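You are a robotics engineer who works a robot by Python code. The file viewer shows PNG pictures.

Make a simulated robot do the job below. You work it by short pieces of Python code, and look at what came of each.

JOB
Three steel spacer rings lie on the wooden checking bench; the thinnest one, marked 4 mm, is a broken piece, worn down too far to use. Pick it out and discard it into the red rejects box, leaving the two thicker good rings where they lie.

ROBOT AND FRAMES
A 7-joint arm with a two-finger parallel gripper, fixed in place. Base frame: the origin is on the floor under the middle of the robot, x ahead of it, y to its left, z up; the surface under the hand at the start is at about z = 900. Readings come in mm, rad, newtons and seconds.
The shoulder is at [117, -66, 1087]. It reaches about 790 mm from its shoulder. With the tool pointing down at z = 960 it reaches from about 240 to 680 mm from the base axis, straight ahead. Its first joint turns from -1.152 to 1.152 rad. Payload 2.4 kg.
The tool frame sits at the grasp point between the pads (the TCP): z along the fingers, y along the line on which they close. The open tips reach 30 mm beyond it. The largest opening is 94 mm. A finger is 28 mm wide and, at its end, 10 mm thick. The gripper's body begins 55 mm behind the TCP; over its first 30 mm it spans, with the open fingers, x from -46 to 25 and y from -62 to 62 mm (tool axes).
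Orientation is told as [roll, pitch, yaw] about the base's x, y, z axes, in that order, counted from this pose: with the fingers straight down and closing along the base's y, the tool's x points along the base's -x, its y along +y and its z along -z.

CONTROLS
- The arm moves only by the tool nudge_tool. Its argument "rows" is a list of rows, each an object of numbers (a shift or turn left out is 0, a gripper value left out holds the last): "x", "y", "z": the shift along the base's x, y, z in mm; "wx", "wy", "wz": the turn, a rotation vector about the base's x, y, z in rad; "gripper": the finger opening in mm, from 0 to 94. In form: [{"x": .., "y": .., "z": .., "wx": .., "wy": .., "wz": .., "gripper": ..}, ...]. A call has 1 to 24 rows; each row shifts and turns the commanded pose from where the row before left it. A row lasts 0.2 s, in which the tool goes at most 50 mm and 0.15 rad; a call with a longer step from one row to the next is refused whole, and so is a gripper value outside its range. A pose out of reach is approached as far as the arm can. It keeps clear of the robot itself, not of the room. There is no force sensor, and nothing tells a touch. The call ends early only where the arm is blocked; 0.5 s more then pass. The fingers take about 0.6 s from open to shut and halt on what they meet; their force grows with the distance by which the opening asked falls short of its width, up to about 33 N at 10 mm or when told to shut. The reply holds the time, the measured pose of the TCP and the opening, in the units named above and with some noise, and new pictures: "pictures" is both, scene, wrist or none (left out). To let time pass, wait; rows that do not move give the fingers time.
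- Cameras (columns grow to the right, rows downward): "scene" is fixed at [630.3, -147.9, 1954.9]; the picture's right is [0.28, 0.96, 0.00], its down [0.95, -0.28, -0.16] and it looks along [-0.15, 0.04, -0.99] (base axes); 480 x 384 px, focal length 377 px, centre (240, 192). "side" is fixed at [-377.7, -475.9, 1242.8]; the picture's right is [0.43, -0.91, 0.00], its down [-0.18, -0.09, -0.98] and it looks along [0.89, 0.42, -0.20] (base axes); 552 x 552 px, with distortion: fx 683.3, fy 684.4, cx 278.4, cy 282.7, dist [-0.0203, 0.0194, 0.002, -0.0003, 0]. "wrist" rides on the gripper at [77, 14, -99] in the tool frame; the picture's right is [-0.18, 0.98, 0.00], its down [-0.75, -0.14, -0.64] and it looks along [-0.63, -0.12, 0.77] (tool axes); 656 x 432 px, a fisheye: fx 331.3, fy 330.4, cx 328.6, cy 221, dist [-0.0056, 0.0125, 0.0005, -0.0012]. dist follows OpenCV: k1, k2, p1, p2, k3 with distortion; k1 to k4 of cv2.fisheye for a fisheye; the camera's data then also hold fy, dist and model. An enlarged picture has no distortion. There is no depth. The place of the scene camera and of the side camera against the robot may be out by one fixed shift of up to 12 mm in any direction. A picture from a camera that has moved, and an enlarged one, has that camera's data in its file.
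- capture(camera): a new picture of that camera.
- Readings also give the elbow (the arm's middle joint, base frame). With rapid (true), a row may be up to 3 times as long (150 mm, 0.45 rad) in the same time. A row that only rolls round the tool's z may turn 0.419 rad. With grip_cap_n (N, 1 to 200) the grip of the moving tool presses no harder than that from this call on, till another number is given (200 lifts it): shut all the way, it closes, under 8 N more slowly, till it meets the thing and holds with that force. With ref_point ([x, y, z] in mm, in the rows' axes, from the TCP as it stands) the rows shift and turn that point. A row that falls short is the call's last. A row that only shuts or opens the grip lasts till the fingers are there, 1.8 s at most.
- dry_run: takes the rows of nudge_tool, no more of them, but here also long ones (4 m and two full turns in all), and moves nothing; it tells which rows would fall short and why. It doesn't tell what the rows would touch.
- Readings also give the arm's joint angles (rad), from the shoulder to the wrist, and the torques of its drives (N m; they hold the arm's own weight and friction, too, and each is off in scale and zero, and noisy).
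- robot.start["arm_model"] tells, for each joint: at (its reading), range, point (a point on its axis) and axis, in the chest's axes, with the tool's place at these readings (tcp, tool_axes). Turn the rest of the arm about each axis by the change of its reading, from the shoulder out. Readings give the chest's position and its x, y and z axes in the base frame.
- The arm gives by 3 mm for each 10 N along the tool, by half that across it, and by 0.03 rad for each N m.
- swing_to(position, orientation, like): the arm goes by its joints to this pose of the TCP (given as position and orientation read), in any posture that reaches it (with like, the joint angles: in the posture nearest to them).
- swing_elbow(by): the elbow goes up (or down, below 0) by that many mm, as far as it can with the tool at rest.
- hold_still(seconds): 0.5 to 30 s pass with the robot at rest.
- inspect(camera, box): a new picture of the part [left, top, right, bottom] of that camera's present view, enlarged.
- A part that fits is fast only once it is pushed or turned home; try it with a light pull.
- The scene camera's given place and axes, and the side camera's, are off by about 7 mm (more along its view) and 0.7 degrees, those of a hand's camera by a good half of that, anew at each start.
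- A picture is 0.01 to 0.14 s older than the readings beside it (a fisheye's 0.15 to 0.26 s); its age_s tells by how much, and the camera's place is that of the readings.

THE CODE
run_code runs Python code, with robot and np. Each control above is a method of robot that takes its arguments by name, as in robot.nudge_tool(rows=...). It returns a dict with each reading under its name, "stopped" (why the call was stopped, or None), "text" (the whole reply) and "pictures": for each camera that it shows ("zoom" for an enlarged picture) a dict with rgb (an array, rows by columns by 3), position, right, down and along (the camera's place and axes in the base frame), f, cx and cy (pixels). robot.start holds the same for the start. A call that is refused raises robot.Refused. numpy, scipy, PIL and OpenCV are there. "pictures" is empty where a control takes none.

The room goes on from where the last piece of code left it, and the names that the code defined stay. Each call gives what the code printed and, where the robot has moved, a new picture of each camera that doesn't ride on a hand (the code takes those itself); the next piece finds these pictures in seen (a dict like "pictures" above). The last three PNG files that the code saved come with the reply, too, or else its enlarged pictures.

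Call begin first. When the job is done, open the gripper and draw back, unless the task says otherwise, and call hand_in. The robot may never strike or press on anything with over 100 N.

Request:
begin()

```text
The code runs in /workdir/runs/start0.
time_s: 0.0
position: [306.5, 94.8, 1307.9]
orientation: [0.0, -0.002, -0.002]
width: 94.0
joint angles: [0.517, -1.222, -0.105, 1.417, 0.0, 1.829, 0.707]
joint torques: [0.08, 0.11, -3.66, -3.5, 0.01, 0.0, -0.04]
elbow: [114.4, -67.2, 1411.1]
chest position: [-0.1, 0.5, 1119.9]
chest axes: [[1.0, 0.0, 0.0], [0.0, 1.0, 0.0], [0.0, 0.0, 1.0]]
at 0 s; pictures: scene, side
```

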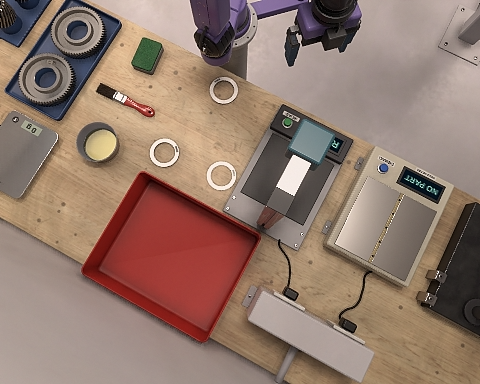

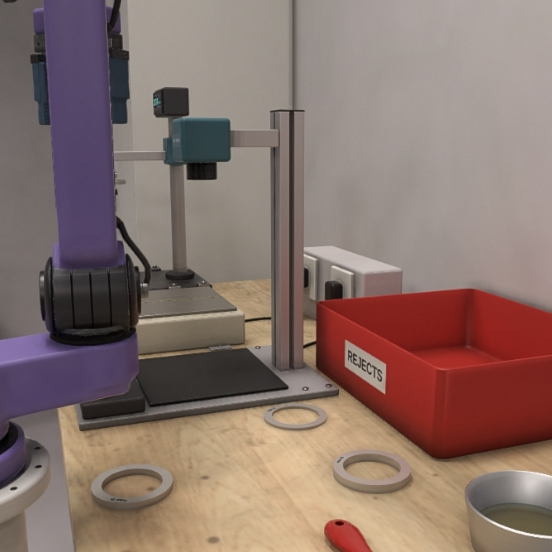

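```python
from PIL import Image
import cv2
print(robot.start.keys())
print(robot.start['arm_model'])
for k,v in robot.start['pictures'].items():
    print(k,{a:b for a,b in v.items() if a!='rgb'})
def save(p,n): Image.fromarray(p['rgb']).save(n)
r=robot.inspect(camera='scene',box=[140,60,260,200]); save(r['pictures']['zoom'],'a.png'); print(r['pictures']['zoom']['rgb'].shape)
r=robot.inspect(camera='side',box=[240,380,430,510]); save(r['pictures']['zoom'],'b.png')
r=robot.inspect(camera='side',box=[80,440,190,530]); save(r['pictures']['zoom'],'c.png')
```

```text
dict_keys(['stopped', 'text', 'time_s', 'position', 'orientation', 'width', 'joint angles', 'joint torques', 'elbow', 'chest position', 'chest axes', 'pictures', 'arm_model'])
{'at': [0.51609, -1.22225, -0.10559, 1.41756, 0.0, 1.82945, 0.70633], 'range': [[-1.11701, 1.11701], [-2.25147, 2.25147], [-1.46608, 2.05949], [0.03491, 2.56563], [-2.86234, 2.86234], [-2.00713, 2.00713], [-3.00197, 3.00197]], 'point': [[0.0, 0.0, -113.0], [116.6, -66.1, -33.0], [116.6, -66.1, 0.0], [113.3, -68.9, 292.4], [171.4, -19.4, 340.0], [305.8, 95.3, 386.8], [305.8, 95.3, 323.8]], 'axis': [[0.0, 0.0, -1.0], [0.0, 0.0, -1.0], [-0.6489, 0.7608, 0.0], [-0.6489, 0.7608, 0.0], [0.7355, 0.6274, 0.2558], [-0.6489, 0.7608, 0.0], [0.0, -0.0001, -1.0]], 'slides': [False, False, False, False, False, False, False], 'tcp': [305.8, 95.3, 188.8], 'tool_axes': [[-1.0, 0.0001, 0.0], [0.0001, 1.0, -0.0001], [0.0, -0.0001, -1.0]]}
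scene {'position': array([ 630.3, -147.9, 1954.9]), 'right': array([0.2806, 0.9598, 0.    ]), 'down': array([ 0.9477, -0.277 , -0.1583]), 'along': array([-0.1519,  0.0444, -0.9874]), 'f': 376.7, 'cx': 240.0, 'cy': 192.0, 'age_s': 0.114}
wrist {'position': array([ 230.2,  108.1, 1408.4]), 'right': array([ 1.837e-01,  9.830e-01, -4.000e-04]), 'down': array([ 0.7539, -0.1406,  0.6418]), 'along': array([ 0.6308, -0.1183, -0.7668]), 'f': 331.3, 'cx': 328.6, 'cy': 221.0, 'fy': 330.4, 'dist': array([-0.0056,  0.0125,  0.0005, -0.0012]), 'model': 'fisheye', 'age_s': 0.201}
side {'position': array([-377.7, -475.9, 1242.8]), 'right': array([ 0.4251, -0.9052,  0.    ]), 'down': array([-0.1839, -0.0863, -0.9791]), 'along': array([ 0.8863,  0.4162, -0.2031]), 'f': 683.3, 'cx': 278.4, 'cy': 282.7, 'fy': 684.4, 'dist': array([-0.0203,  0.0194,  0.002 , -0.0003,  0.    ]), 'model': 'radial', 'age_s': 0.063}
(384, 480, 3)
at 0 s; pictures: a.png, b.png, c.png
```

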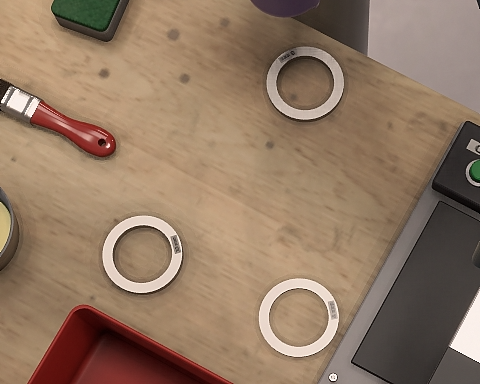

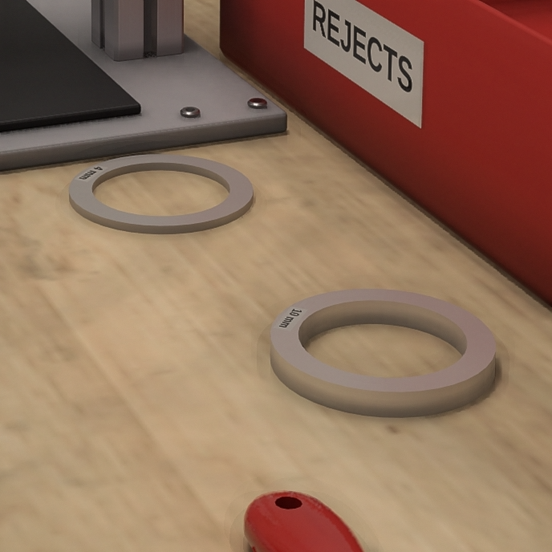

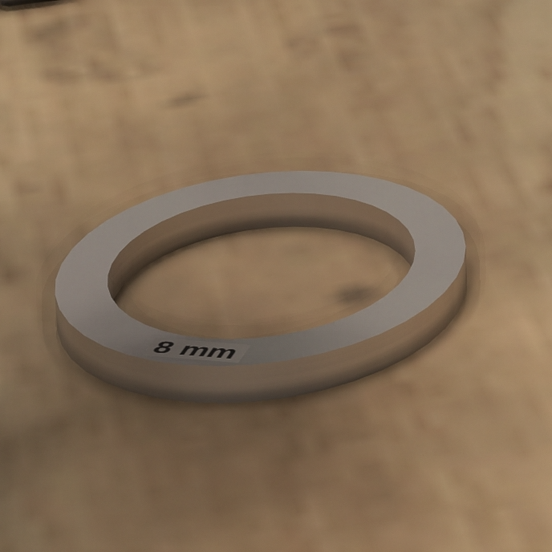

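```python
def ray(p,u,v):
    if p.get('model')=='fisheye':
        K=np.array([[p['f'],0,p['cx']],[0,p['fy'],p['cy']],[0,0,1.]])
        x,y=cv2.fisheye.undistortPoints(np.array([[[u,v]]],float),K,np.array(p['dist'],float))[0,0]
    elif p.get('model')=='radial':
        K=np.array([[p['f'],0,p['cx']],[0,p['fy'],p['cy']],[0,0,1.]])
        x,y=cv2.undistortPoints(np.array([[[u,v]]],float),K,np.array(p['dist'],float))[0,0]
    else:
        x=(u-p['cx'])/p['f']; y=(v-p['cy'])/p.get('fy',p['f'])
    d=p['along']+x*p['right']+y*p['down']
    return np.array(p['position'],float),d/np.linalg.norm(d)
def onz(p,u,v,z):
    o,d=ray(p,u,v); return o+d*(z-o[2])/d[2]
def tri(*rs):
    A=np.zeros((3,3));b=np.zeros(3)
    for o,d in rs:
        M=np.eye(3)-np.outer(d,d);A+=M;b+=M@o
    x=np.linalg.solve(A,b)
    return x,[np.linalg.norm(np.cross(x-o,d)) for o,d in rs]
S=robot.start['pictures']['scene'];D=robot.start['pictures']['side']
np.set_printoptions(precision=1,suppress=True)
for n,a,b in [('4',(221,176),(295.5,415)),('10',(164.5,152.5),(372,467)),('8',(223.5,90),(132,483)),('box nl',(262,235),(318,300)),('box nr',(143,172),(443,369)),('box fl',(205,343),(476,289)),('col',(268,216),(288,111))]:
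    print(n,tri(ray(S,*a),ray(D,*b)),onz(S,*a,904),onz(D,*b,904))
W=robot.capture(camera='wrist')['pictures']['wrist']; save(W,'a.png')
r=robot.inspect(camera='scene',box=[190,90,370,270]); save(r['pictures']['zoom'],'b.png')
```

```text
4 (array([ 404.5, -136.8,  886.8]), [np.float64(2.8620429530255094), np.float64(2.862042953025524)]) [ 409.2 -139.6  904. ] [ 366.3 -150.4  904. ]
10 (array([ 293.4, -276.2,  893.1]), [np.float64(1.828211091297135), np.float64(1.8282110912971)]) [ 297.4 -276.6  904. ] [ 272.  -280.8  904. ]
8 (array([154.9, -58.6, 891.1]), [np.float64(2.500729992991128), np.float64(2.5007299929910634)]) [162.1 -61.8 904. ] [135.2 -71.1 904. ]
box nl (array([604.5, -83.1, 995.8]), [np.float64(0.8937349295254429), np.float64(0.8937349295255806)]) [601.7 -76.  904. ] [969.9  61.7 904. ]
box nr (array([ 360.7, -332.8,  993.1]), [np.float64(0.12703637083534414), np.float64(0.12703637083522207)]) [ 335.7 -349.8  904. ] [ 624.2 -281.9  904. ]
box fl (array([ 815.8, -292.6,  991.4]), [np.float64(1.8723561166977252), np.float64(1.8723561166978473)]) [ 832.2 -303.7  904. ] [1233.1 -231.1  904. ]
col (array([ 574.9,  -64.8, 1284.1]), [np.float64(18.722545683202657), np.float64(18.722545683202675)]) [555.9 -44.6 904. ] [-7737.4 -3809.7   904. ]
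at 0 s; pictures: a.png, b.png
```

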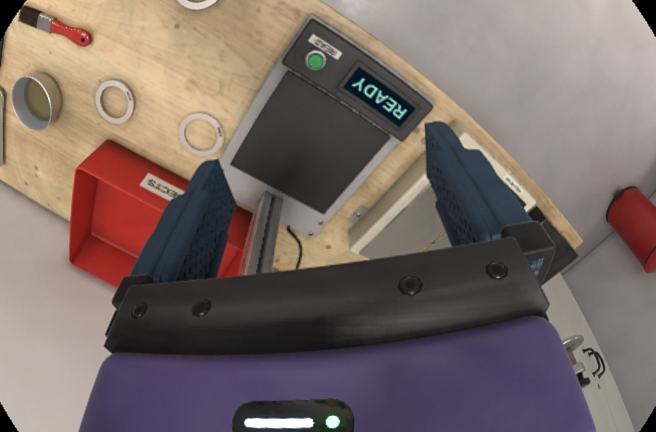

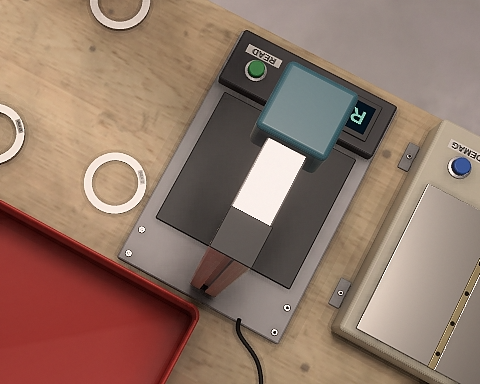

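```python
Z=r['pictures']['zoom']
r2=robot.inspect(camera='side',box=[130,70,330,270]); Z2=r2['pictures']['zoom']; save(Z2,'a.png')
print(tri(ray(Z,243,236),ray(D,288,111)))
print(tri(ray(Z,309,112),ray(D,203,120)))
for n,a,b,c in [('4',(221,176),(295.5,415),(202,134)),('10',(164.5,152.5),(372,467),(115,101))]:
    print(tri(ray(S,*a),ray(D,*b),ray(W,*c)),tri(ray(S,*a),ray(W,*c)),tri(ray(D,*b),ray(W,*c)))
for n,a in [('base near-right',(119,257)),('base',(278,343)),('b',(245,30)),('b',(397,105))]:
    print(n,onz(Z,*a,900))
```

```text
(array([ 563. ,  -50.5, 1286. ]), [np.float64(0.6171622629890451), np.float64(0.6171622629891863)])
(array([ 472.6,   40.1, 1271.7]), [np.float64(0.7661533601981105), np.float64(0.7661533601981239)])
(array([ 406.9, -141.7,  894.5]), [np.float64(2.254923247361713), np.float64(10.857822582892073), np.float64(12.220357539429832)]) (array([ 409.4, -141.7,  914. ]), [np.float64(2.760546484423467), np.float64(2.7605464844235814)]) (array([ 406.4, -143.1,  894.5]), [np.float64(11.489005998430189), np.float64(11.489005998430237)])
(array([ 295.6, -280.4,  901. ]), [np.float64(3.406848665365657), np.float64(9.90758053727881), np.float64(12.064594882786572)]) (array([ 300.4, -276.2,  921.5]), [np.float64(2.904876696106293), np.float64(2.904876696106307)]) (array([ 294.8, -282.5,  901.2]), [np.float64(10.861671187202036), np.float64(10.86167118720206)])
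base near-right [ 505.3 -160.4  900. ]
base [671.    6.8 900. ]
b [251.2  92.8 900. ]
b [411.6 259.3 900. ]
at 0 s; pictures: a.png
```

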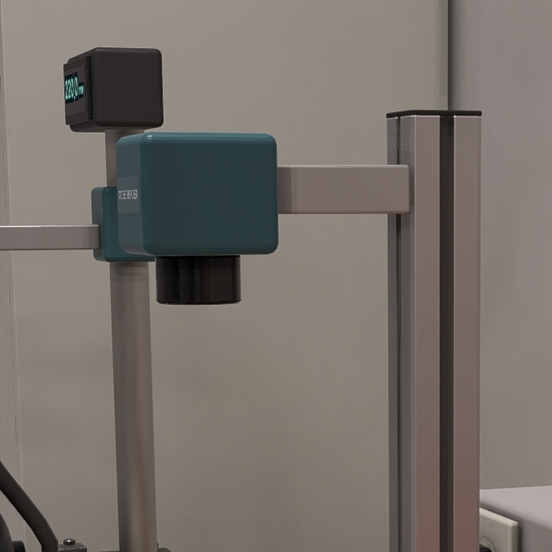

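```python
from scipy.spatial.transform import Rotation as R
st={'p':np.array([306.,95.,1308.]),'R':R.identity()}
def rows_to(p,rpy=None,step=30,astep=0.1,g=None):
    dp=np.array(p,float)-st['p']
    Rt=st['R'] if rpy is None else (rpy if isinstance(rpy,R) else R.from_euler('xyz',rpy))
    w=(Rt*st['R'].inv()).as_rotvec()
    n=int(max(1,np.ceil(np.linalg.norm(dp)/step),np.ceil(np.linalg.norm(w)/astep)))
    rows=[dict(x=dp[0]/n,y=dp[1]/n,z=dp[2]/n,wx=w[0]/n,wy=w[1]/n,wz=w[2]/n) for i in range(n)]
    rows=[{k:float(v) for k,v in q.items()} for q in rows]
    if g is not None: rows[0]['gripper']=g
    return rows,Rt
def show(r):
    print({k:r[k] for k in ['stopped','time_s','position','orientation','width','joint angles','joint torques','elbow']})
def go(p,rpy=None,step=30,astep=0.1,g=None,**kw):
    rows,Rt=rows_to(p,rpy,step,astep,g)
    r=robot.nudge_tool(rows=rows,**kw)
    st['p']=np.array(p,float);st['R']=Rt
    show(r); return r
np.set_printoptions(precision=3,suppress=True)
rows,_=rows_to([330,-140,1308],[0,0,0.785])
print(robot.dry_run(rows=rows+[dict(x=50,z=-150),dict(x=26,z=-230)])['text'])
```

```text
every row is in reach
at 0 s; pictures: scene, side
```

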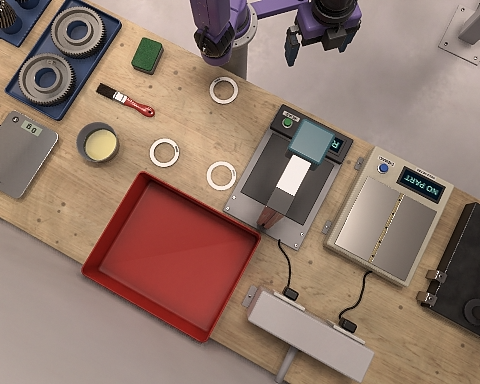

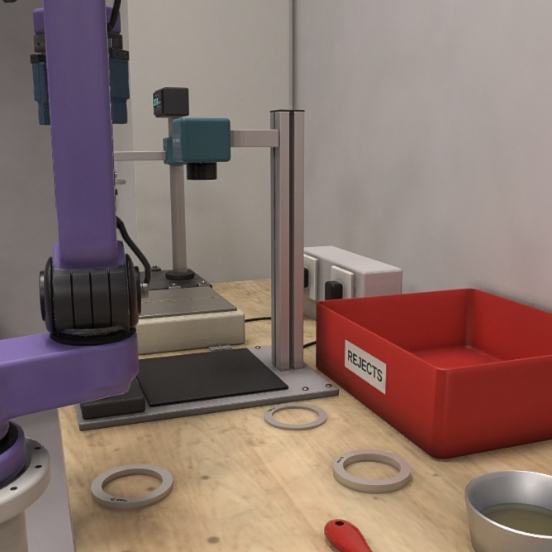

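```python
r=go([330,-140,1308],[0,0,0.785])
robot.hold_still(seconds=0.5)
W1=robot.capture(camera='wrist')['pictures']['wrist']; save(W1,'a.png')
r=go([380,-165,1130])
robot.hold_still(seconds=0.5)
W2=robot.capture(camera='wrist')['pictures']['wrist']; save(W2,'b.png')
```

```text
{'stopped': None, 'time_s': 2.2, 'position': [332.6, -138.6, 1308.3], 'orientation': [-0.003, 0.001, 0.783], 'width': 94.0, 'joint angles': [0.935, -0.813, -0.086, 1.4, -0.002, 1.826, -0.906], 'joint torques': [0.56, 0.35, -3.91, -3.31, 0.03, 0.0, -0.09], 'elbow': [79.8, -109.2, 1412.7]}
{'stopped': None, 'time_s': 4.6, 'position': [379.8, -166.7, 1130.6], 'orientation': [-0.001, 0.001, 0.783], 'width': 94.0, 'joint angles': [0.89, -0.684, 0.061, 1.908, 0.0, 1.173, -0.99], 'joint torques': [0.29, -0.33, -5.06, -3.82, -0.08, 0.09, 0.01], 'elbow': [128.6, -114.1, 1407.6]}
at 5 s; pictures: scene, side, a.png, b.png
```

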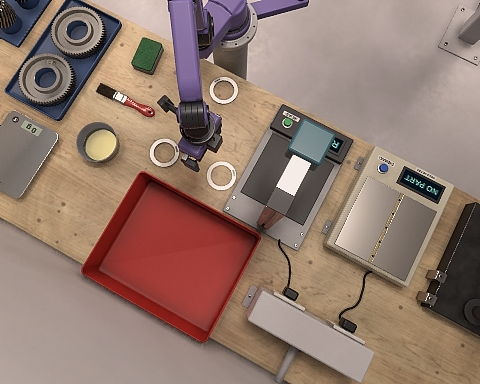

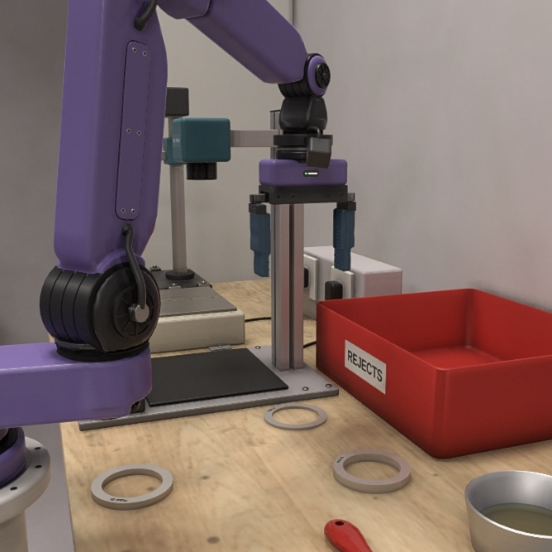

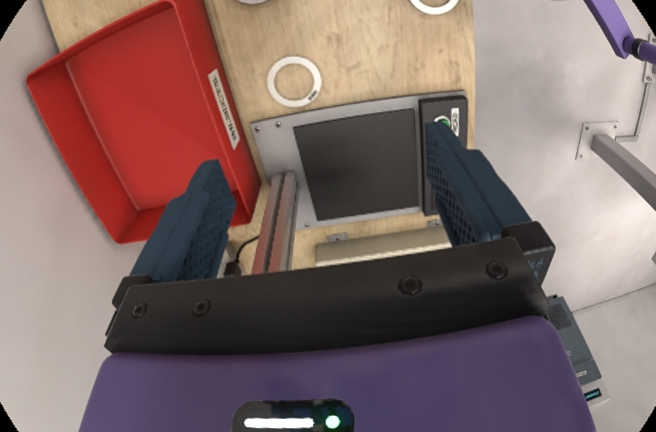

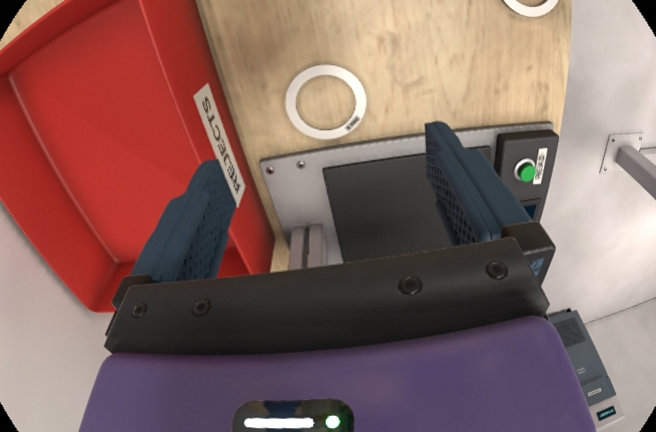

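```python
print(tri(ray(W1,294.5,81),ray(W2,326,101)))
r=robot.inspect(camera='wrist',box=[266,55,386,150]); Z2=r['pictures']['zoom']; save(Z2,'a.png')
r=go([405,-142,1010],step=20)
robot.hold_still(seconds=0.7)
W3=robot.capture(camera='wrist')['pictures']['wrist']; save(W3,'b.png')
```

```text
(array([ 416.333, -148.178,  888.163]), [np.float64(1.7968555359800027), np.float64(1.7968555359801726)])
{'stopped': None, 'time_s': 6.8, 'position': [404.9, -142.8, 1011.0], 'orientation': [-0.001, 0.001, 0.783], 'width': 94.0, 'joint angles': [0.833, -0.698, 0.318, 2.079, -0.002, 0.745, -0.918], 'joint torques': [0.31, 0.36, -6.38, -2.6, 0.01, -0.04, -0.05], 'elbow': [204.8, -115.7, 1388.1]}
at 7 s; pictures: scene, side, a.png, b.png
```

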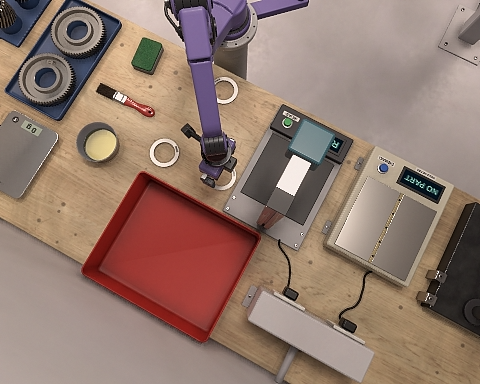

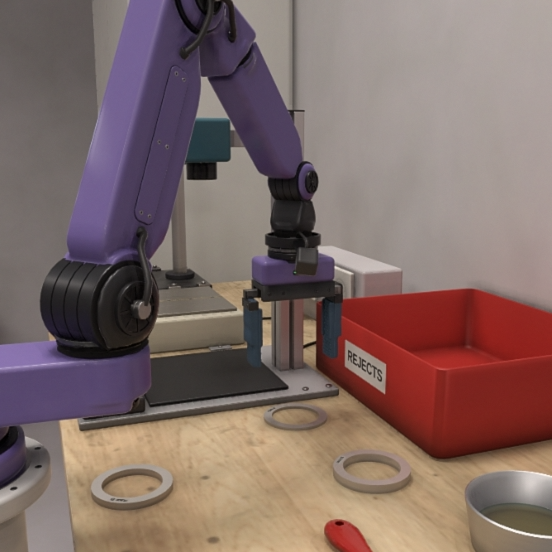

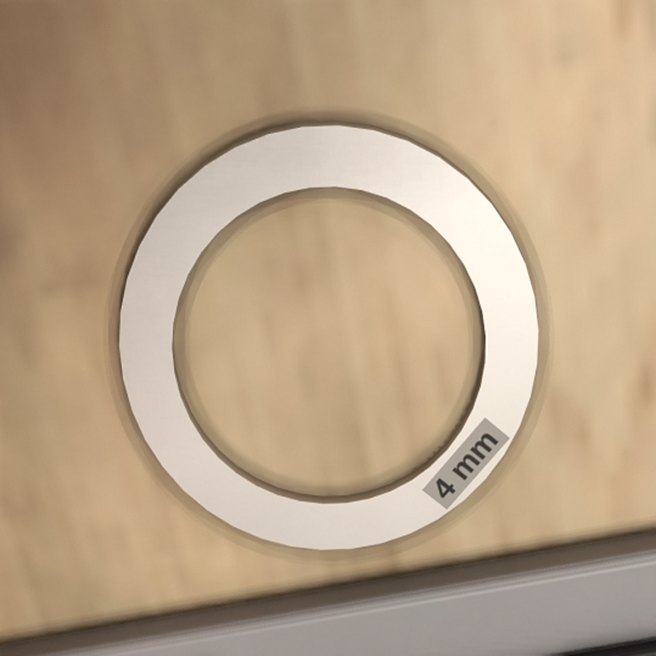

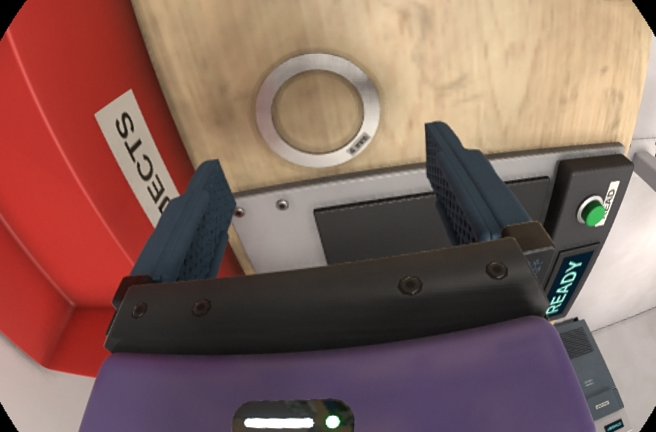

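```python
r=robot.inspect(camera='wrist',box=[240,35,400,185]); Z3=r['pictures']['zoom']; save(Z3,'a.png')
from scipy.optimize import least_squares
def proj(p,X):
    X=np.atleast_2d(X)-p['position']
    c=np.stack([X@p['right'],X@p['down'],X@p['along']],1)
    if p.get('model')=='fisheye':
        K=np.array([[p['f'],0,p['cx']],[0,p['fy'],p['cy']],[0,0,1.]])
        return cv2.fisheye.distortPoints((c[:,:2]/c[:,2:])[None],K,np.array(p['dist'],float))[0]
    if p.get('model')=='radial':
        K=np.array([[p['f'],0,p['cx']],[0,p['fy'],p['cy']],[0,0,1.]])
        return cv2.projectPoints(c,np.zeros(3),np.zeros(3),K,np.array(p['dist'],float))[0][:,0]
    return np.stack([p['cx']+p['f']*c[:,0]/c[:,2],p['cy']+p.get('fy',p['f'])*c[:,1]/c[:,2]],1)
def circ(p,pts,z):
    P=np.array([onz(p,u,v,z)[:2] for u,v in pts])
    s=least_squares(lambda q:np.linalg.norm(P-q[:2],axis=1)-q[2],[*P.mean(0),40])
    return s.x,np.abs(s.fun).max()
for z in [885,890,895,900,904]:
    print(z,circ(Z2,[(119,335),(329,125),(539,337),(329,550)],z),circ(W3,[(256,110),(318,53),(381,108),(320,167)],z),circ(W1,[(267,81),(294,56),(322,81),(295,107)],z))
```

```text
885 (array([ 417.964, -145.91 ,   44.23 ]), np.float64(0.08187997487268461)) (array([ 416.285, -145.12 ,   45.17 ]), np.float64(0.11948075604914976)) (array([ 420.818, -147.233,   43.968]), np.float64(0.23691961263875072))
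890 (array([ 416.473, -146.879,   43.592]), np.float64(0.08069912719418681)) (array([ 414.582, -146.064,   44.169]), np.float64(0.1168315152851207)) (array([ 419.354, -147.592,   43.547]), np.float64(0.23464809178138069))
895 (array([ 414.982, -147.848,   42.954]), np.float64(0.07951827954148172)) (array([ 412.88 , -147.008,   43.167]), np.float64(0.11418227455850882)) (array([ 417.89 , -147.951,   43.125]), np.float64(0.2323765708434138))
900 (array([ 413.492, -148.817,   42.317]), np.float64(0.07833743198244036)) (array([ 411.177, -147.953,   42.165]), np.float64(0.11153303408829629)) (array([ 416.425, -148.31 ,   42.704]), np.float64(0.23010505054151764))
904 (array([ 412.299, -149.592,   41.806]), np.float64(0.07739275390988354)) (array([ 409.815, -148.708,   41.364]), np.float64(0.1094136414667446)) (array([ 415.254, -148.598,   42.367]), np.float64(0.22828783369103434))
at 7 s; pictures: a.png
```

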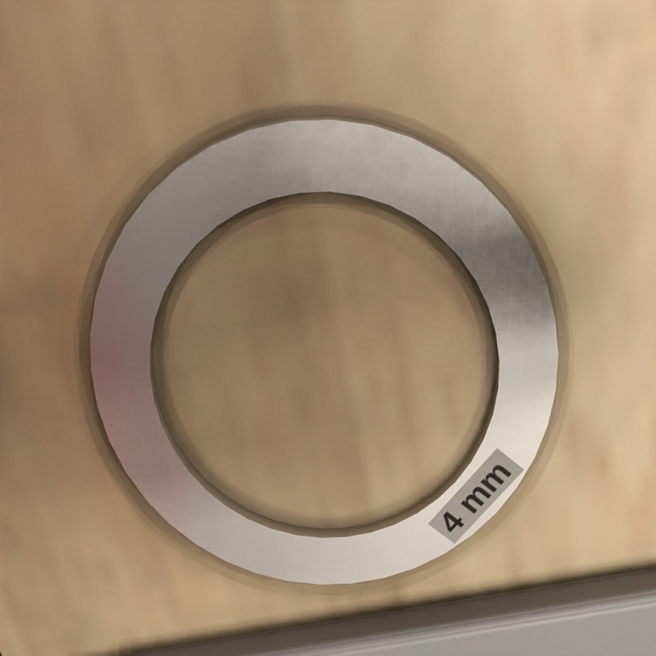

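```python
r=go([411,-146.5,950],step=15)
r=robot.hold_still(seconds=0.7);show(r)
c=robot.capture(camera='wrist');W4=c['pictures']['wrist']
def toolR(r): return R.from_euler('xyz',r['orientation']).as_matrix()@np.diag([-1,1,-1])
T=toolR(c);P=np.array(c['position'])
im=cv2.resize(W4['rgb'],None,fx=2,fy=2,interpolation=cv2.INTER_CUBIC)
for s in(-1,1):
    for x in(-14,0,14):
        for y in (47,57):
            uv=proj(W4,P+T@np.array([x,s*y,30]))[0]; cv2.circle(im,(int(uv[0]*2+.5),int(uv[1]*2+.5)),2,(255,255,0),-1)
Image.fromarray(im[50:600,300:1100]).save('a.png')
r=robot.inspect(camera='wrist',box=[190,40,470,240]); Z4=r['pictures']['zoom']; save(Z4,'b.png')
r=robot.inspect(camera='side',box=[235,340,355,460]); ZS=r['pictures']['zoom']; save(ZS,'c.png')
```

```text
{'stopped': None, 'time_s': 8.8, 'position': [410.1, -148.6, 952.9], 'orientation': [-0.001, 0.001, 0.783], 'width': 94.0, 'joint angles': [0.834, -0.684, 0.49, 2.1, 0.0, 0.552, -0.932], 'joint torques': [0.13, 0.21, -6.31, -2.23, -0.08, -0.08, -0.06], 'elbow': [252.0, -122.7, 1365.2]}
{'stopped': None, 'time_s': 9.5, 'position': [410.1, -148.6, 953.0], 'orientation': [-0.003, 0.001, 0.783], 'width': 94.0, 'joint angles': [0.834, -0.684, 0.49, 2.1, -0.002, 0.552, -0.932], 'joint torques': [0.09, 0.12, -6.74, -2.31, 0.0, 0.02, -0.04], 'elbow': [247.6, -123.4, 1366.1]}
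Traceback (most recent call last):
  File "code8", line 6, in <module>
    T=toolR(c);P=np.array(c['position'])
  File "code8", line 5, in toolR
    def toolR(r): return R.from_euler('xyz',r['orientation']).as_matrix()@np.diag([-1,1,-1])
                                            ~^^^^^^^^^^^^^^^
KeyError: 'orientation'
at 10 s; pictures: scene, side
```

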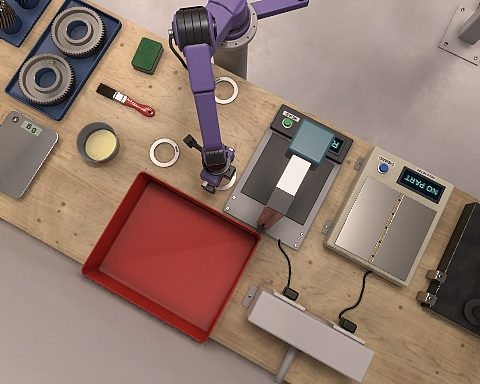

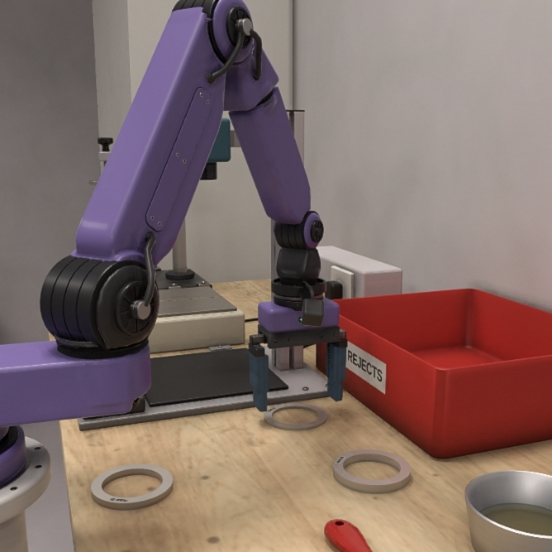

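```python
c=r
T=toolR(c);P=np.array(c['position'])
print(T.T@(W4['position']-P))
im=cv2.resize(W4['rgb'],None,fx=2,fy=2,interpolation=cv2.INTER_CUBIC)
for s in(-1,1):
    for x in(-14,0,14):
        for y in (47,57):
            uv=proj(W4,P+T@np.array([x,s*y,30]))[0]; cv2.circle(im,(int(uv[0]*2+.5),int(uv[1]*2+.5)),2,(255,255,0),-1)
Image.fromarray(im[50:600,300:1100]).save('a.png')
r=robot.inspect(camera='wrist',box=[190,40,470,240]); Z4=r['pictures']['zoom']; save(Z4,'b.png')
r=robot.inspect(camera='side',box=[235,340,355,460]); ZS=r['pictures']['zoom']; save(ZS,'c.png')
```

```text
[ 77.627  12.534 -96.96 ]
at 10 s; pictures: a.png, b.png, c.png
```

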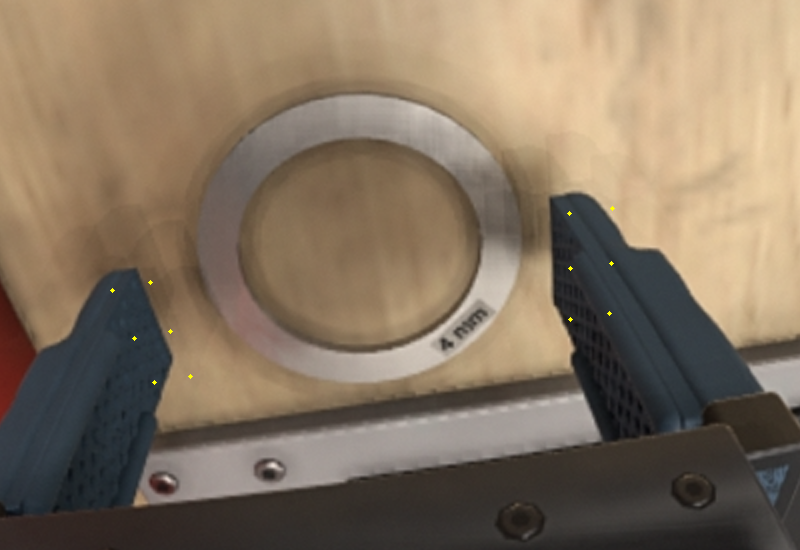

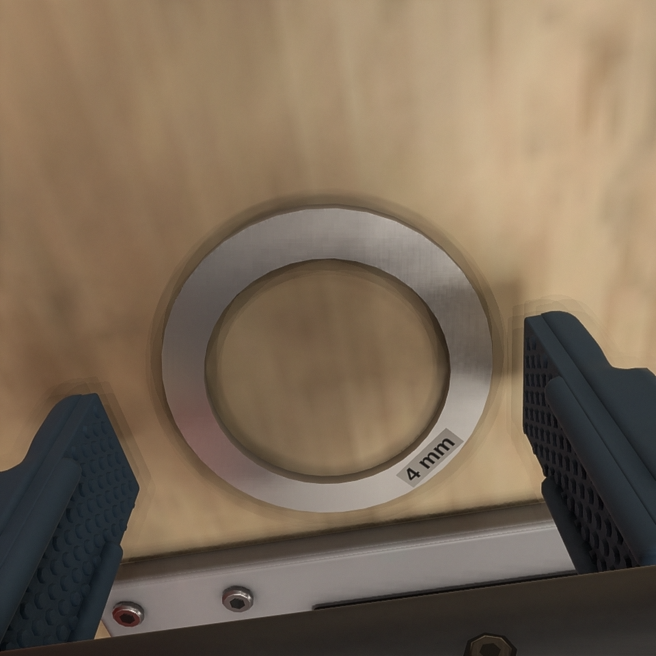

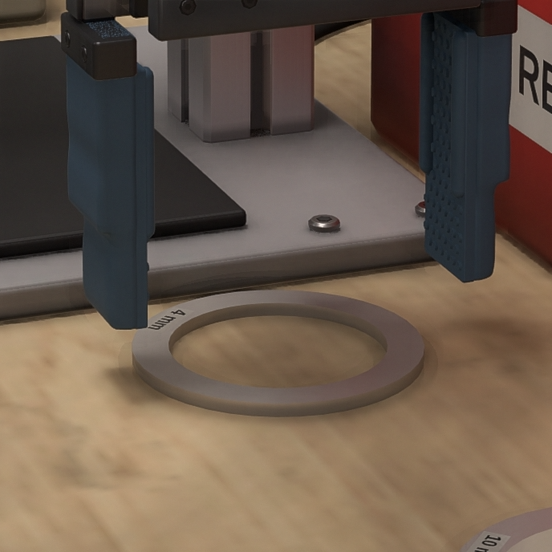

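```python
def corr(p,q):
    B=np.stack([p['right'],p['down'],p['along']],1)
    return B
# camera correction expressed in the wrist camera's own frame
def fix(p,Wref,q):
    B=np.stack([Wref['right'],Wref['down'],Wref['along']],1)
    Rw=R.from_rotvec(B@q[3:6]).as_matrix()
    o=dict(p);o['position']=p['position']+B@q[:3]
    for k in('right','down','along'):o[k]=Rw@p[k]
    return o
obs=[(W1,W1,[(267,81),(294,56),(322,81),(295,107)],1.0),
(Z2,W2,[(119,335),(329,125),(539,337),(329,550)],0.4),
(Z3,W3,[(90,355),(325,119),(558,352),(328,584)],0.3),
(Z4,W4,[(162,365),(328,207),(493,362),(328,512)],0.3)]
tips=[((98,393),1,-1),((139,487),-1,-1),((525,318),1,1),((524,430),-1,1)]
def res(q):
    e=list(q[:3]/3)+list(q[3:6]/0.006)+[(q[10]-13.5)/0.7]
    for i,(p,w,pts,s) in enumerate(obs):
        f=fix(p,w,q)
        off=q[11+2*i:13+2*i]
        e+=list(off/0.7)
        for u,v in pts: e.append((np.linalg.norm(onz(f,u,v,q[8])[:2]-q[6:8]-off)-q[9])/s*2)
    f=fix(Z4,W4,q)
    for uv,sx,sy in tips: e+=list((proj(f,P+T@np.array([sx*q[10],sy*47,30]))[0]-uv)/2.5)
    return np.array(e)
s=least_squares(res,[0,0,0,0,0,0,411,-147,898,42.5,13.5]+[0]*8)
print(s.x,s.fun,np.sqrt(np.diag(np.linalg.inv(s.jac.T@s.jac))))
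qc=s.x
print('ring in tool',T.T@(qc[6:9]-P))
# side check
print(tri(ray(ZS,279,346),ray(S,221,176)))
print(proj(ZS,[P+T@np.array([sx*14,sy*47,30]) for sx in(1,-1) for sy in (1,-1)]))
```

```text
[   2.571    5.063   -0.134    0.009    0.007    0.001  412.138 -143.358
  900.635   42.493   13.477    0.595    0.101   -0.292   -0.369   -0.517
    0.35     0.214   -0.081] [ 0.857  1.688 -0.045  1.432  1.228  0.141 -0.033  0.849  0.144  1.119
 -0.357  0.871  0.306 -0.417 -0.527 -0.132  0.028 -0.19  -0.184 -0.738
  0.5   -0.29  -0.146 -0.109 -0.261  0.306 -0.116 -0.236  0.574 -0.297
  0.541 -0.373  0.174  0.512  0.712  0.155  0.113 -0.095 -0.647] [0.534 0.466 0.856 0.002 0.003 0.004 0.735 0.669 1.072 0.166 0.296 0.59
 0.598 0.394 0.389 0.415 0.418 0.486 0.493]
ring in tool [-5.195  2.435 52.353]
(array([ 404.478, -136.942,  886.397]), [np.float64(2.705713833248593), np.float64(2.7057138332485837)])
[[196.474 264.081]
 [504.822 222.583]
 [163.48  230.259]
 [464.35  191.045]]
at 10 s; pictures: none, as the robot has not moved
```

```python
r=go([412.5,-142,937],step=6)
c=robot.hold_still(seconds=0.7);show(c)
def look():
    W=robot.capture(camera='wrist')['pictures']['wrist']
    Z=robot.inspect(camera='wrist',box=[190,40,470,240])['pictures']['zoom']; save(Z,'b.png')
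    ZS=robot.inspect(camera='side',box=[240,350,350,460])['pictures']['zoom']; save(ZS,'c.png')
    return W,Z,ZS
W5,Z5,ZS5=look()
```

```text
{'stopped': None, 'time_s': 10.4, 'position': [411.5, -143.6, 937.0], 'orientation': [-0.001, 0.001, 0.783], 'width': 94.0, 'joint angles': [0.824, -0.688, 0.531, 2.103, -0.002, 0.508, -0.92], 'joint torques': [-0.11, 0.0, -7.07, -1.9, 0.0, -0.02, -0.02], 'elbow': [261.8, -120.8, 1356.7]}
{'stopped': None, 'time_s': 11.1, 'position': [411.6, -143.6, 937.3], 'orientation': [-0.003, 0.001, 0.783], 'width': 94.0, 'joint angles': [0.824, -0.688, 0.529, 2.103, -0.002, 0.508, -0.92], 'joint torques': [0.13, 0.07, -6.8, -2.17, -0.01, 0.0, -0.05], 'elbow': [259.1, -122.7, 1358.2]}
at 11 s; pictures: scene, side, b.png, c.png
```

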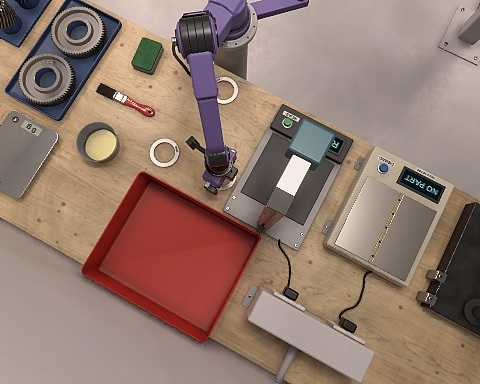

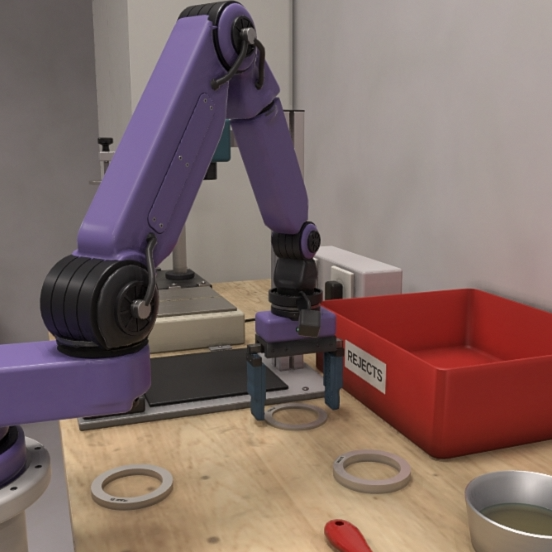

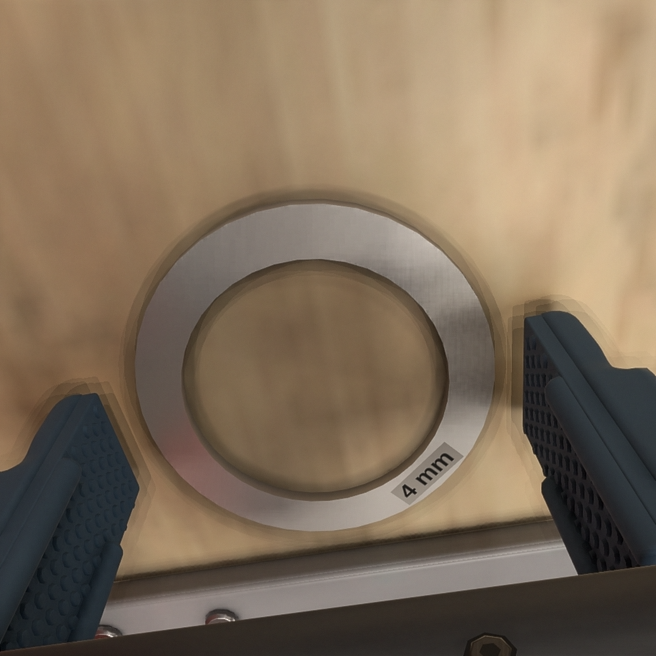

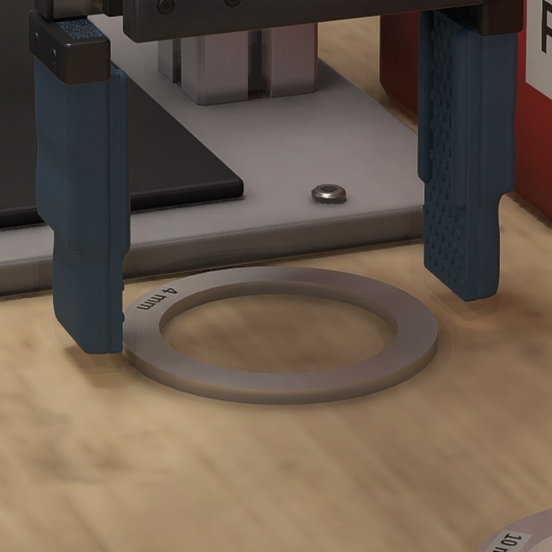

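```python
for z in [933,931,929.5]:
    go([412.5,-142,z],step=3)
    c=robot.hold_still(seconds=0.5);print('  ',z,c['position'],c['joint torques'])
W6,Z6,ZS6=look()
```

```text
{'stopped': None, 'time_s': 11.8, 'position': [411.8, -142.1, 934.3], 'orientation': [-0.003, 0.001, 0.783], 'width': 94.0, 'joint angles': [0.826, -0.688, 0.539, 2.108, -0.002, 0.494, -0.92], 'joint torques': [0.31, -0.14, -6.54, -1.91, -0.01, -0.05, -0.01], 'elbow': [260.1, -119.4, 1355.8]}
   933 [411.7, -142.1, 934.3] [0.1, 0.23, -6.7, -2.12, -0.01, 0.01, -0.04]
{'stopped': None, 'time_s': 12.8, 'position': [411.7, -143.0, 932.6], 'orientation': [-0.001, 0.001, 0.783], 'width': 94.0, 'joint angles': [0.824, -0.686, 0.546, 2.103, -0.002, 0.49, -0.92], 'joint torques': [-0.13, 0.37, -6.66, -2.28, -0.01, 0.0, -0.08], 'elbow': [262.2, -122.2, 1354.9]}
   931 [411.9, -143.0, 932.7] [0.14, 0.1, -6.85, -2.01, -0.02, 0.0, -0.05]
{'stopped': None, 'time_s': 13.9, 'position': [412.3, -143.5, 931.0], 'orientation': [-0.003, 0.001, 0.783], 'width': 94.0, 'joint angles': [0.824, -0.686, 0.552, 2.105, -0.002, 0.485, -0.92], 'joint torques': [0.42, 0.28, -6.62, -1.93, 0.0, -0.05, -0.08], 'elbow': [264.9, -120.0, 1353.0]}
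   929.5 [412.3, -143.7, 931.0] [0.01, 0.17, -6.93, -2.1, -0.01, 0.01, -0.04]
at 14 s; pictures: scene, side, b.png, c.png
```

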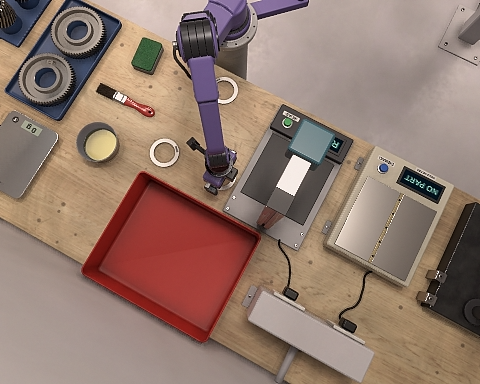

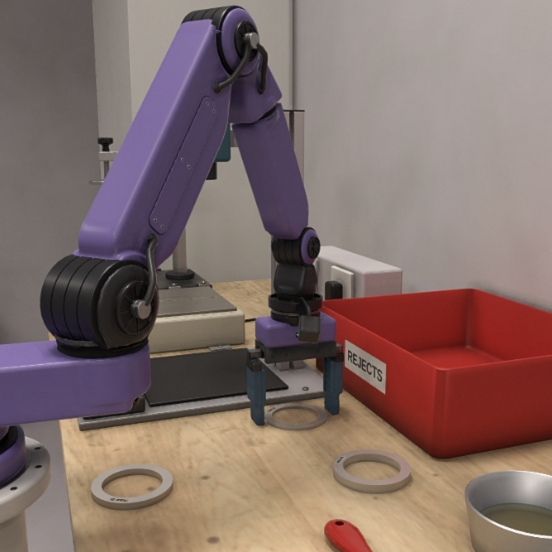

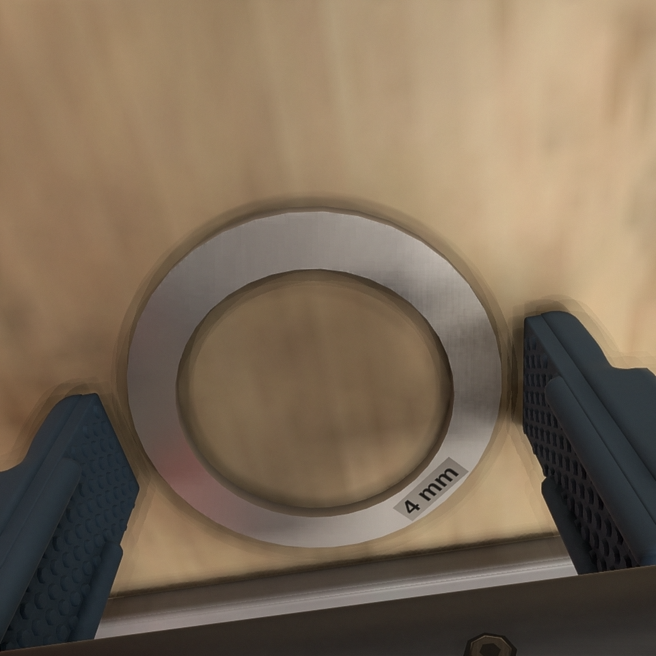

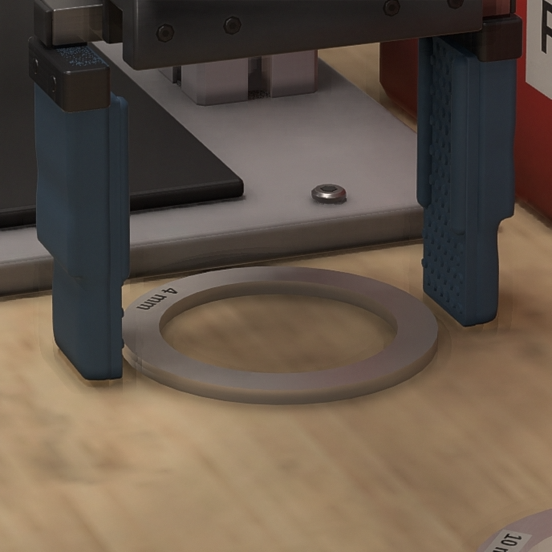

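```python
for z in [928.5,927.5,926.5,925.5,924.5]:
    rows,_=rows_to([412.5,-142,z]); robot.nudge_tool(rows=rows); st['p'][2]=z
    c=robot.hold_still(seconds=0.5);print('  ',z,c['position'],c['orientation'],c['joint torques'])
    if c['joint torques'][2]>-5.7 or c['position'][2]-z>3.2: break
W7,Z7,ZS7=look()
```

```text
928.5 [411.1, -141.9, 929.2] [-0.001, 0.001, 0.783] [0.11, 0.13, -6.65, -2.03, -0.03, -0.04, -0.05]
   927.5 [411.1, -141.9, 929.2] [-0.001, 0.001, 0.783] [0.06, 0.07, -5.96, -1.78, -0.02, -0.09, -0.05]
   926.5 [411.1, -141.9, 929.2] [-0.001, 0.001, 0.783] [0.02, 0.12, -5.32, -1.67, -0.02, -0.19, -0.03]
at 17 s; pictures: scene, side, b.png, c.png
```

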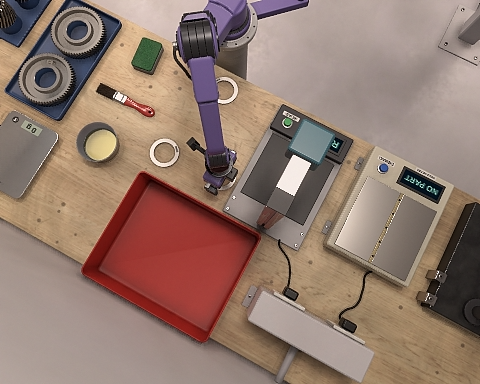

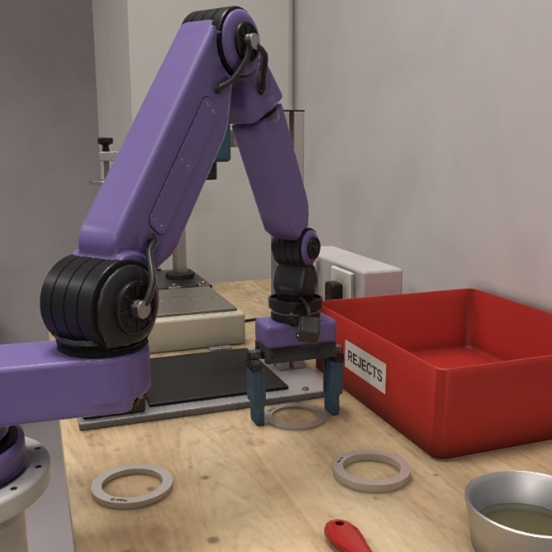

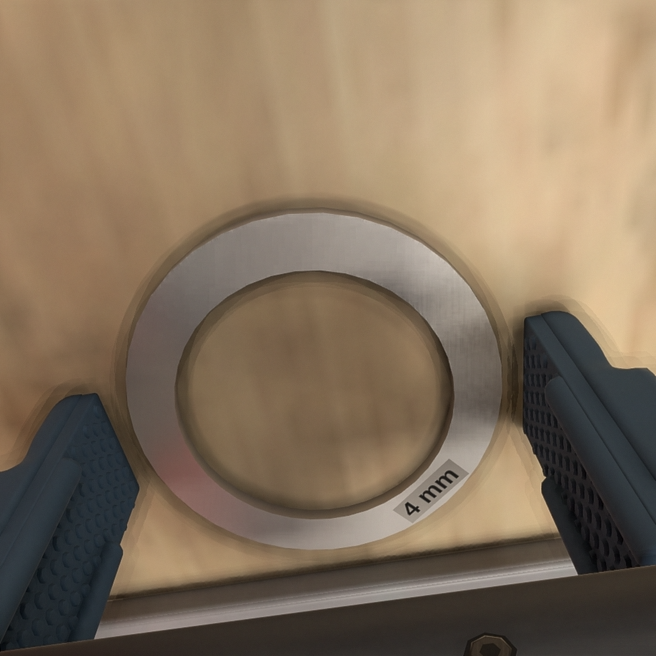

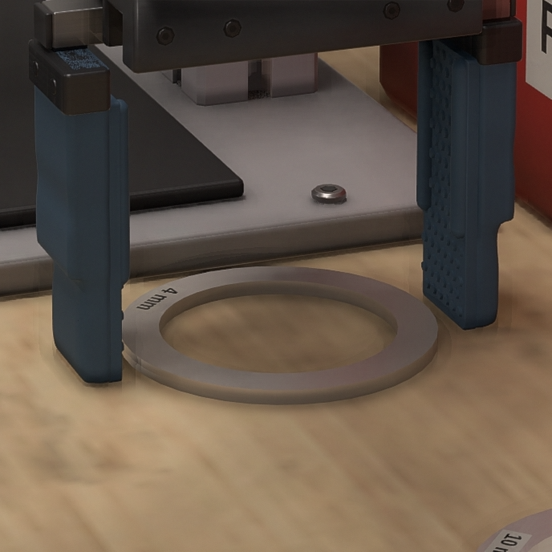

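```python
r=go([412.5,-142,929.0])
r=robot.nudge_tool(rows=[dict(gripper=88),dict(gripper=84),dict(gripper=80),dict(gripper=70),{},{}]);show(r)
c=robot.hold_still(seconds=0.5);show(c)
W8,Z8,ZS8=look()
```

```text
{'stopped': None, 'time_s': 17.5, 'position': [411.6, -144.0, 929.5], 'orientation': [-0.001, 0.001, 0.783], 'width': 94.0, 'joint angles': [0.824, -0.688, 0.552, 2.108, 0.0, 0.482, -0.92], 'joint torques': [0.15, -0.13, -6.8, -1.65, -0.14, -0.09, 0.0], 'elbow': [264.9, -120.0, 1353.0]}
{'stopped': None, 'time_s': 19.2, 'position': [411.4, -143.9, 929.5], 'orientation': [-0.001, 0.001, 0.783], 'width': 83.0, 'joint angles': [0.824, -0.688, 0.552, 2.108, 0.0, 0.48, -0.92], 'joint torques': [0.12, 0.15, -6.79, -2.12, -0.04, -0.03, -0.03], 'elbow': [264.9, -120.0, 1353.0]}
{'stopped': None, 'time_s': 19.7, 'position': [411.4, -143.9, 929.5], 'orientation': [-0.001, 0.001, 0.783], 'width': 83.0, 'joint angles': [0.824, -0.688, 0.552, 2.108, 0.0, 0.48, -0.92], 'joint torques': [0.11, 0.15, -6.8, -2.07, -0.03, -0.02, -0.05], 'elbow': [264.9, -120.0, 1353.0]}
at 20 s; pictures: scene, side, b.png, c.png
```

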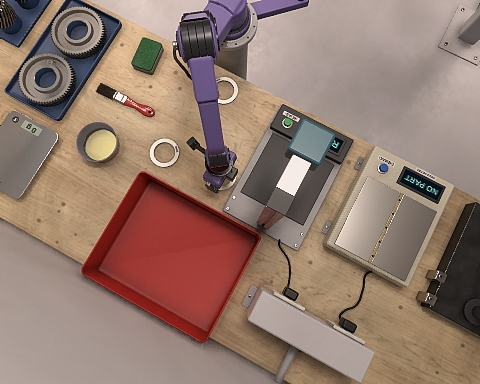

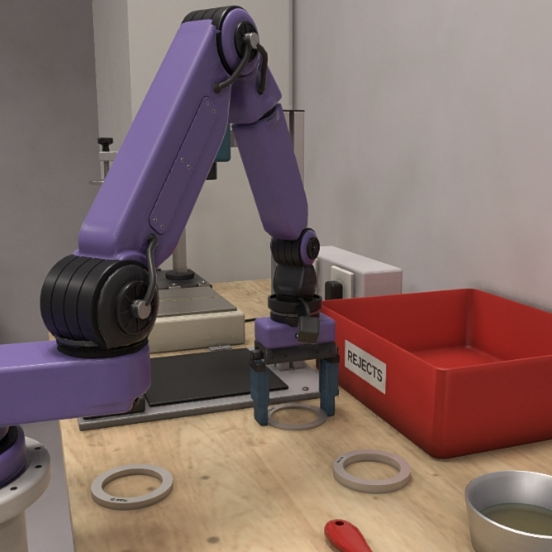

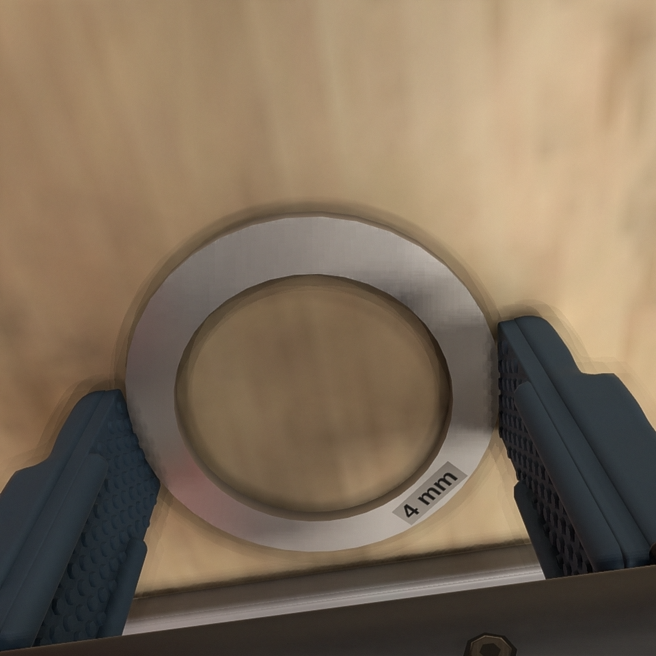

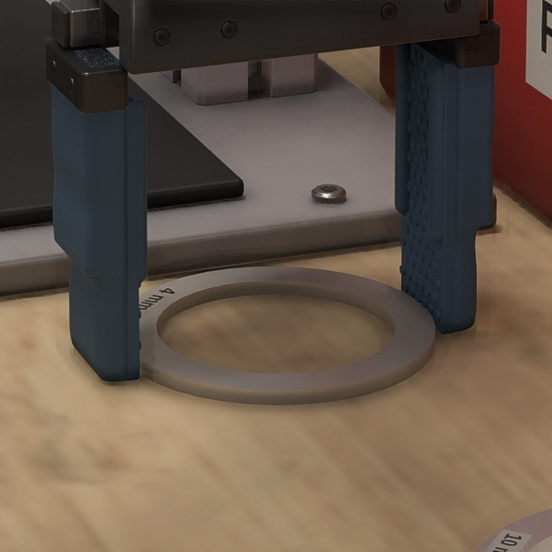

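```python
r=go([412.5,-142,944],step=3)
c=robot.hold_still(seconds=1);show(c)
W9,Z9,ZS9=look()
cs=[onz(S,u,v,1003) for u,v in [(262,235),(143,172),(80,272),(205,343)]]
print(np.array(cs),np.mean(cs,0))
print([onz(fix(W1,W1,qc),u,v,1003) for u,v in [(27,77),(117,243),(254,224)]])
print(tri(ray(fix(W1,W1,qc),117,243),ray(fix(W2,W2,qc),91,311)))
ctr=np.mean(cs,0)
print(robot.dry_run(rows=[dict(z=130),dict(x=555-412.5,y=-305+142),dict(z=-140)])['text'])
```

```text
{'stopped': None, 'time_s': 21.1, 'position': [411.6, -141.0, 945.4], 'orientation': [-0.001, 0.001, 0.783], 'width': 83.0, 'joint angles': [0.819, -0.682, 0.506, 2.103, 0.0, 0.531, -0.92], 'joint torques': [0.09, 0.23, -7.0, -2.28, -0.02, 0.08, -0.08], 'elbow': [255.6, -121.4, 1363.2]}
{'stopped': None, 'time_s': 22.1, 'position': [411.5, -141.0, 945.2], 'orientation': [-0.001, 0.001, 0.783], 'width': 83.0, 'joint angles': [0.819, -0.682, 0.508, 2.103, 0.0, 0.531, -0.92], 'joint torques': [0.07, 0.16, -6.89, -2.37, -0.02, 0.01, -0.05], 'elbow': [255.6, -121.4, 1363.2]}
[[ 604.423  -82.733 1003.   ]
 [ 363.426 -330.737 1003.   ]
 [ 565.208 -541.419 1003.   ]
 [ 813.201 -289.04  1003.   ]] [ 586.564 -310.982 1003.   ]
[array([ 568.704, -548.996, 1003.   ]), array([ 825.242, -301.774, 1003.   ]), array([ 618.342,  -85.876, 1003.   ])]
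(array([ 813.129, -299.518, 1011.884]), [np.float64(0.3848519053629261), np.float64(0.3848519053630861)])
every row is in reach
at 22 s; pictures: scene, side, b.png, c.png
```

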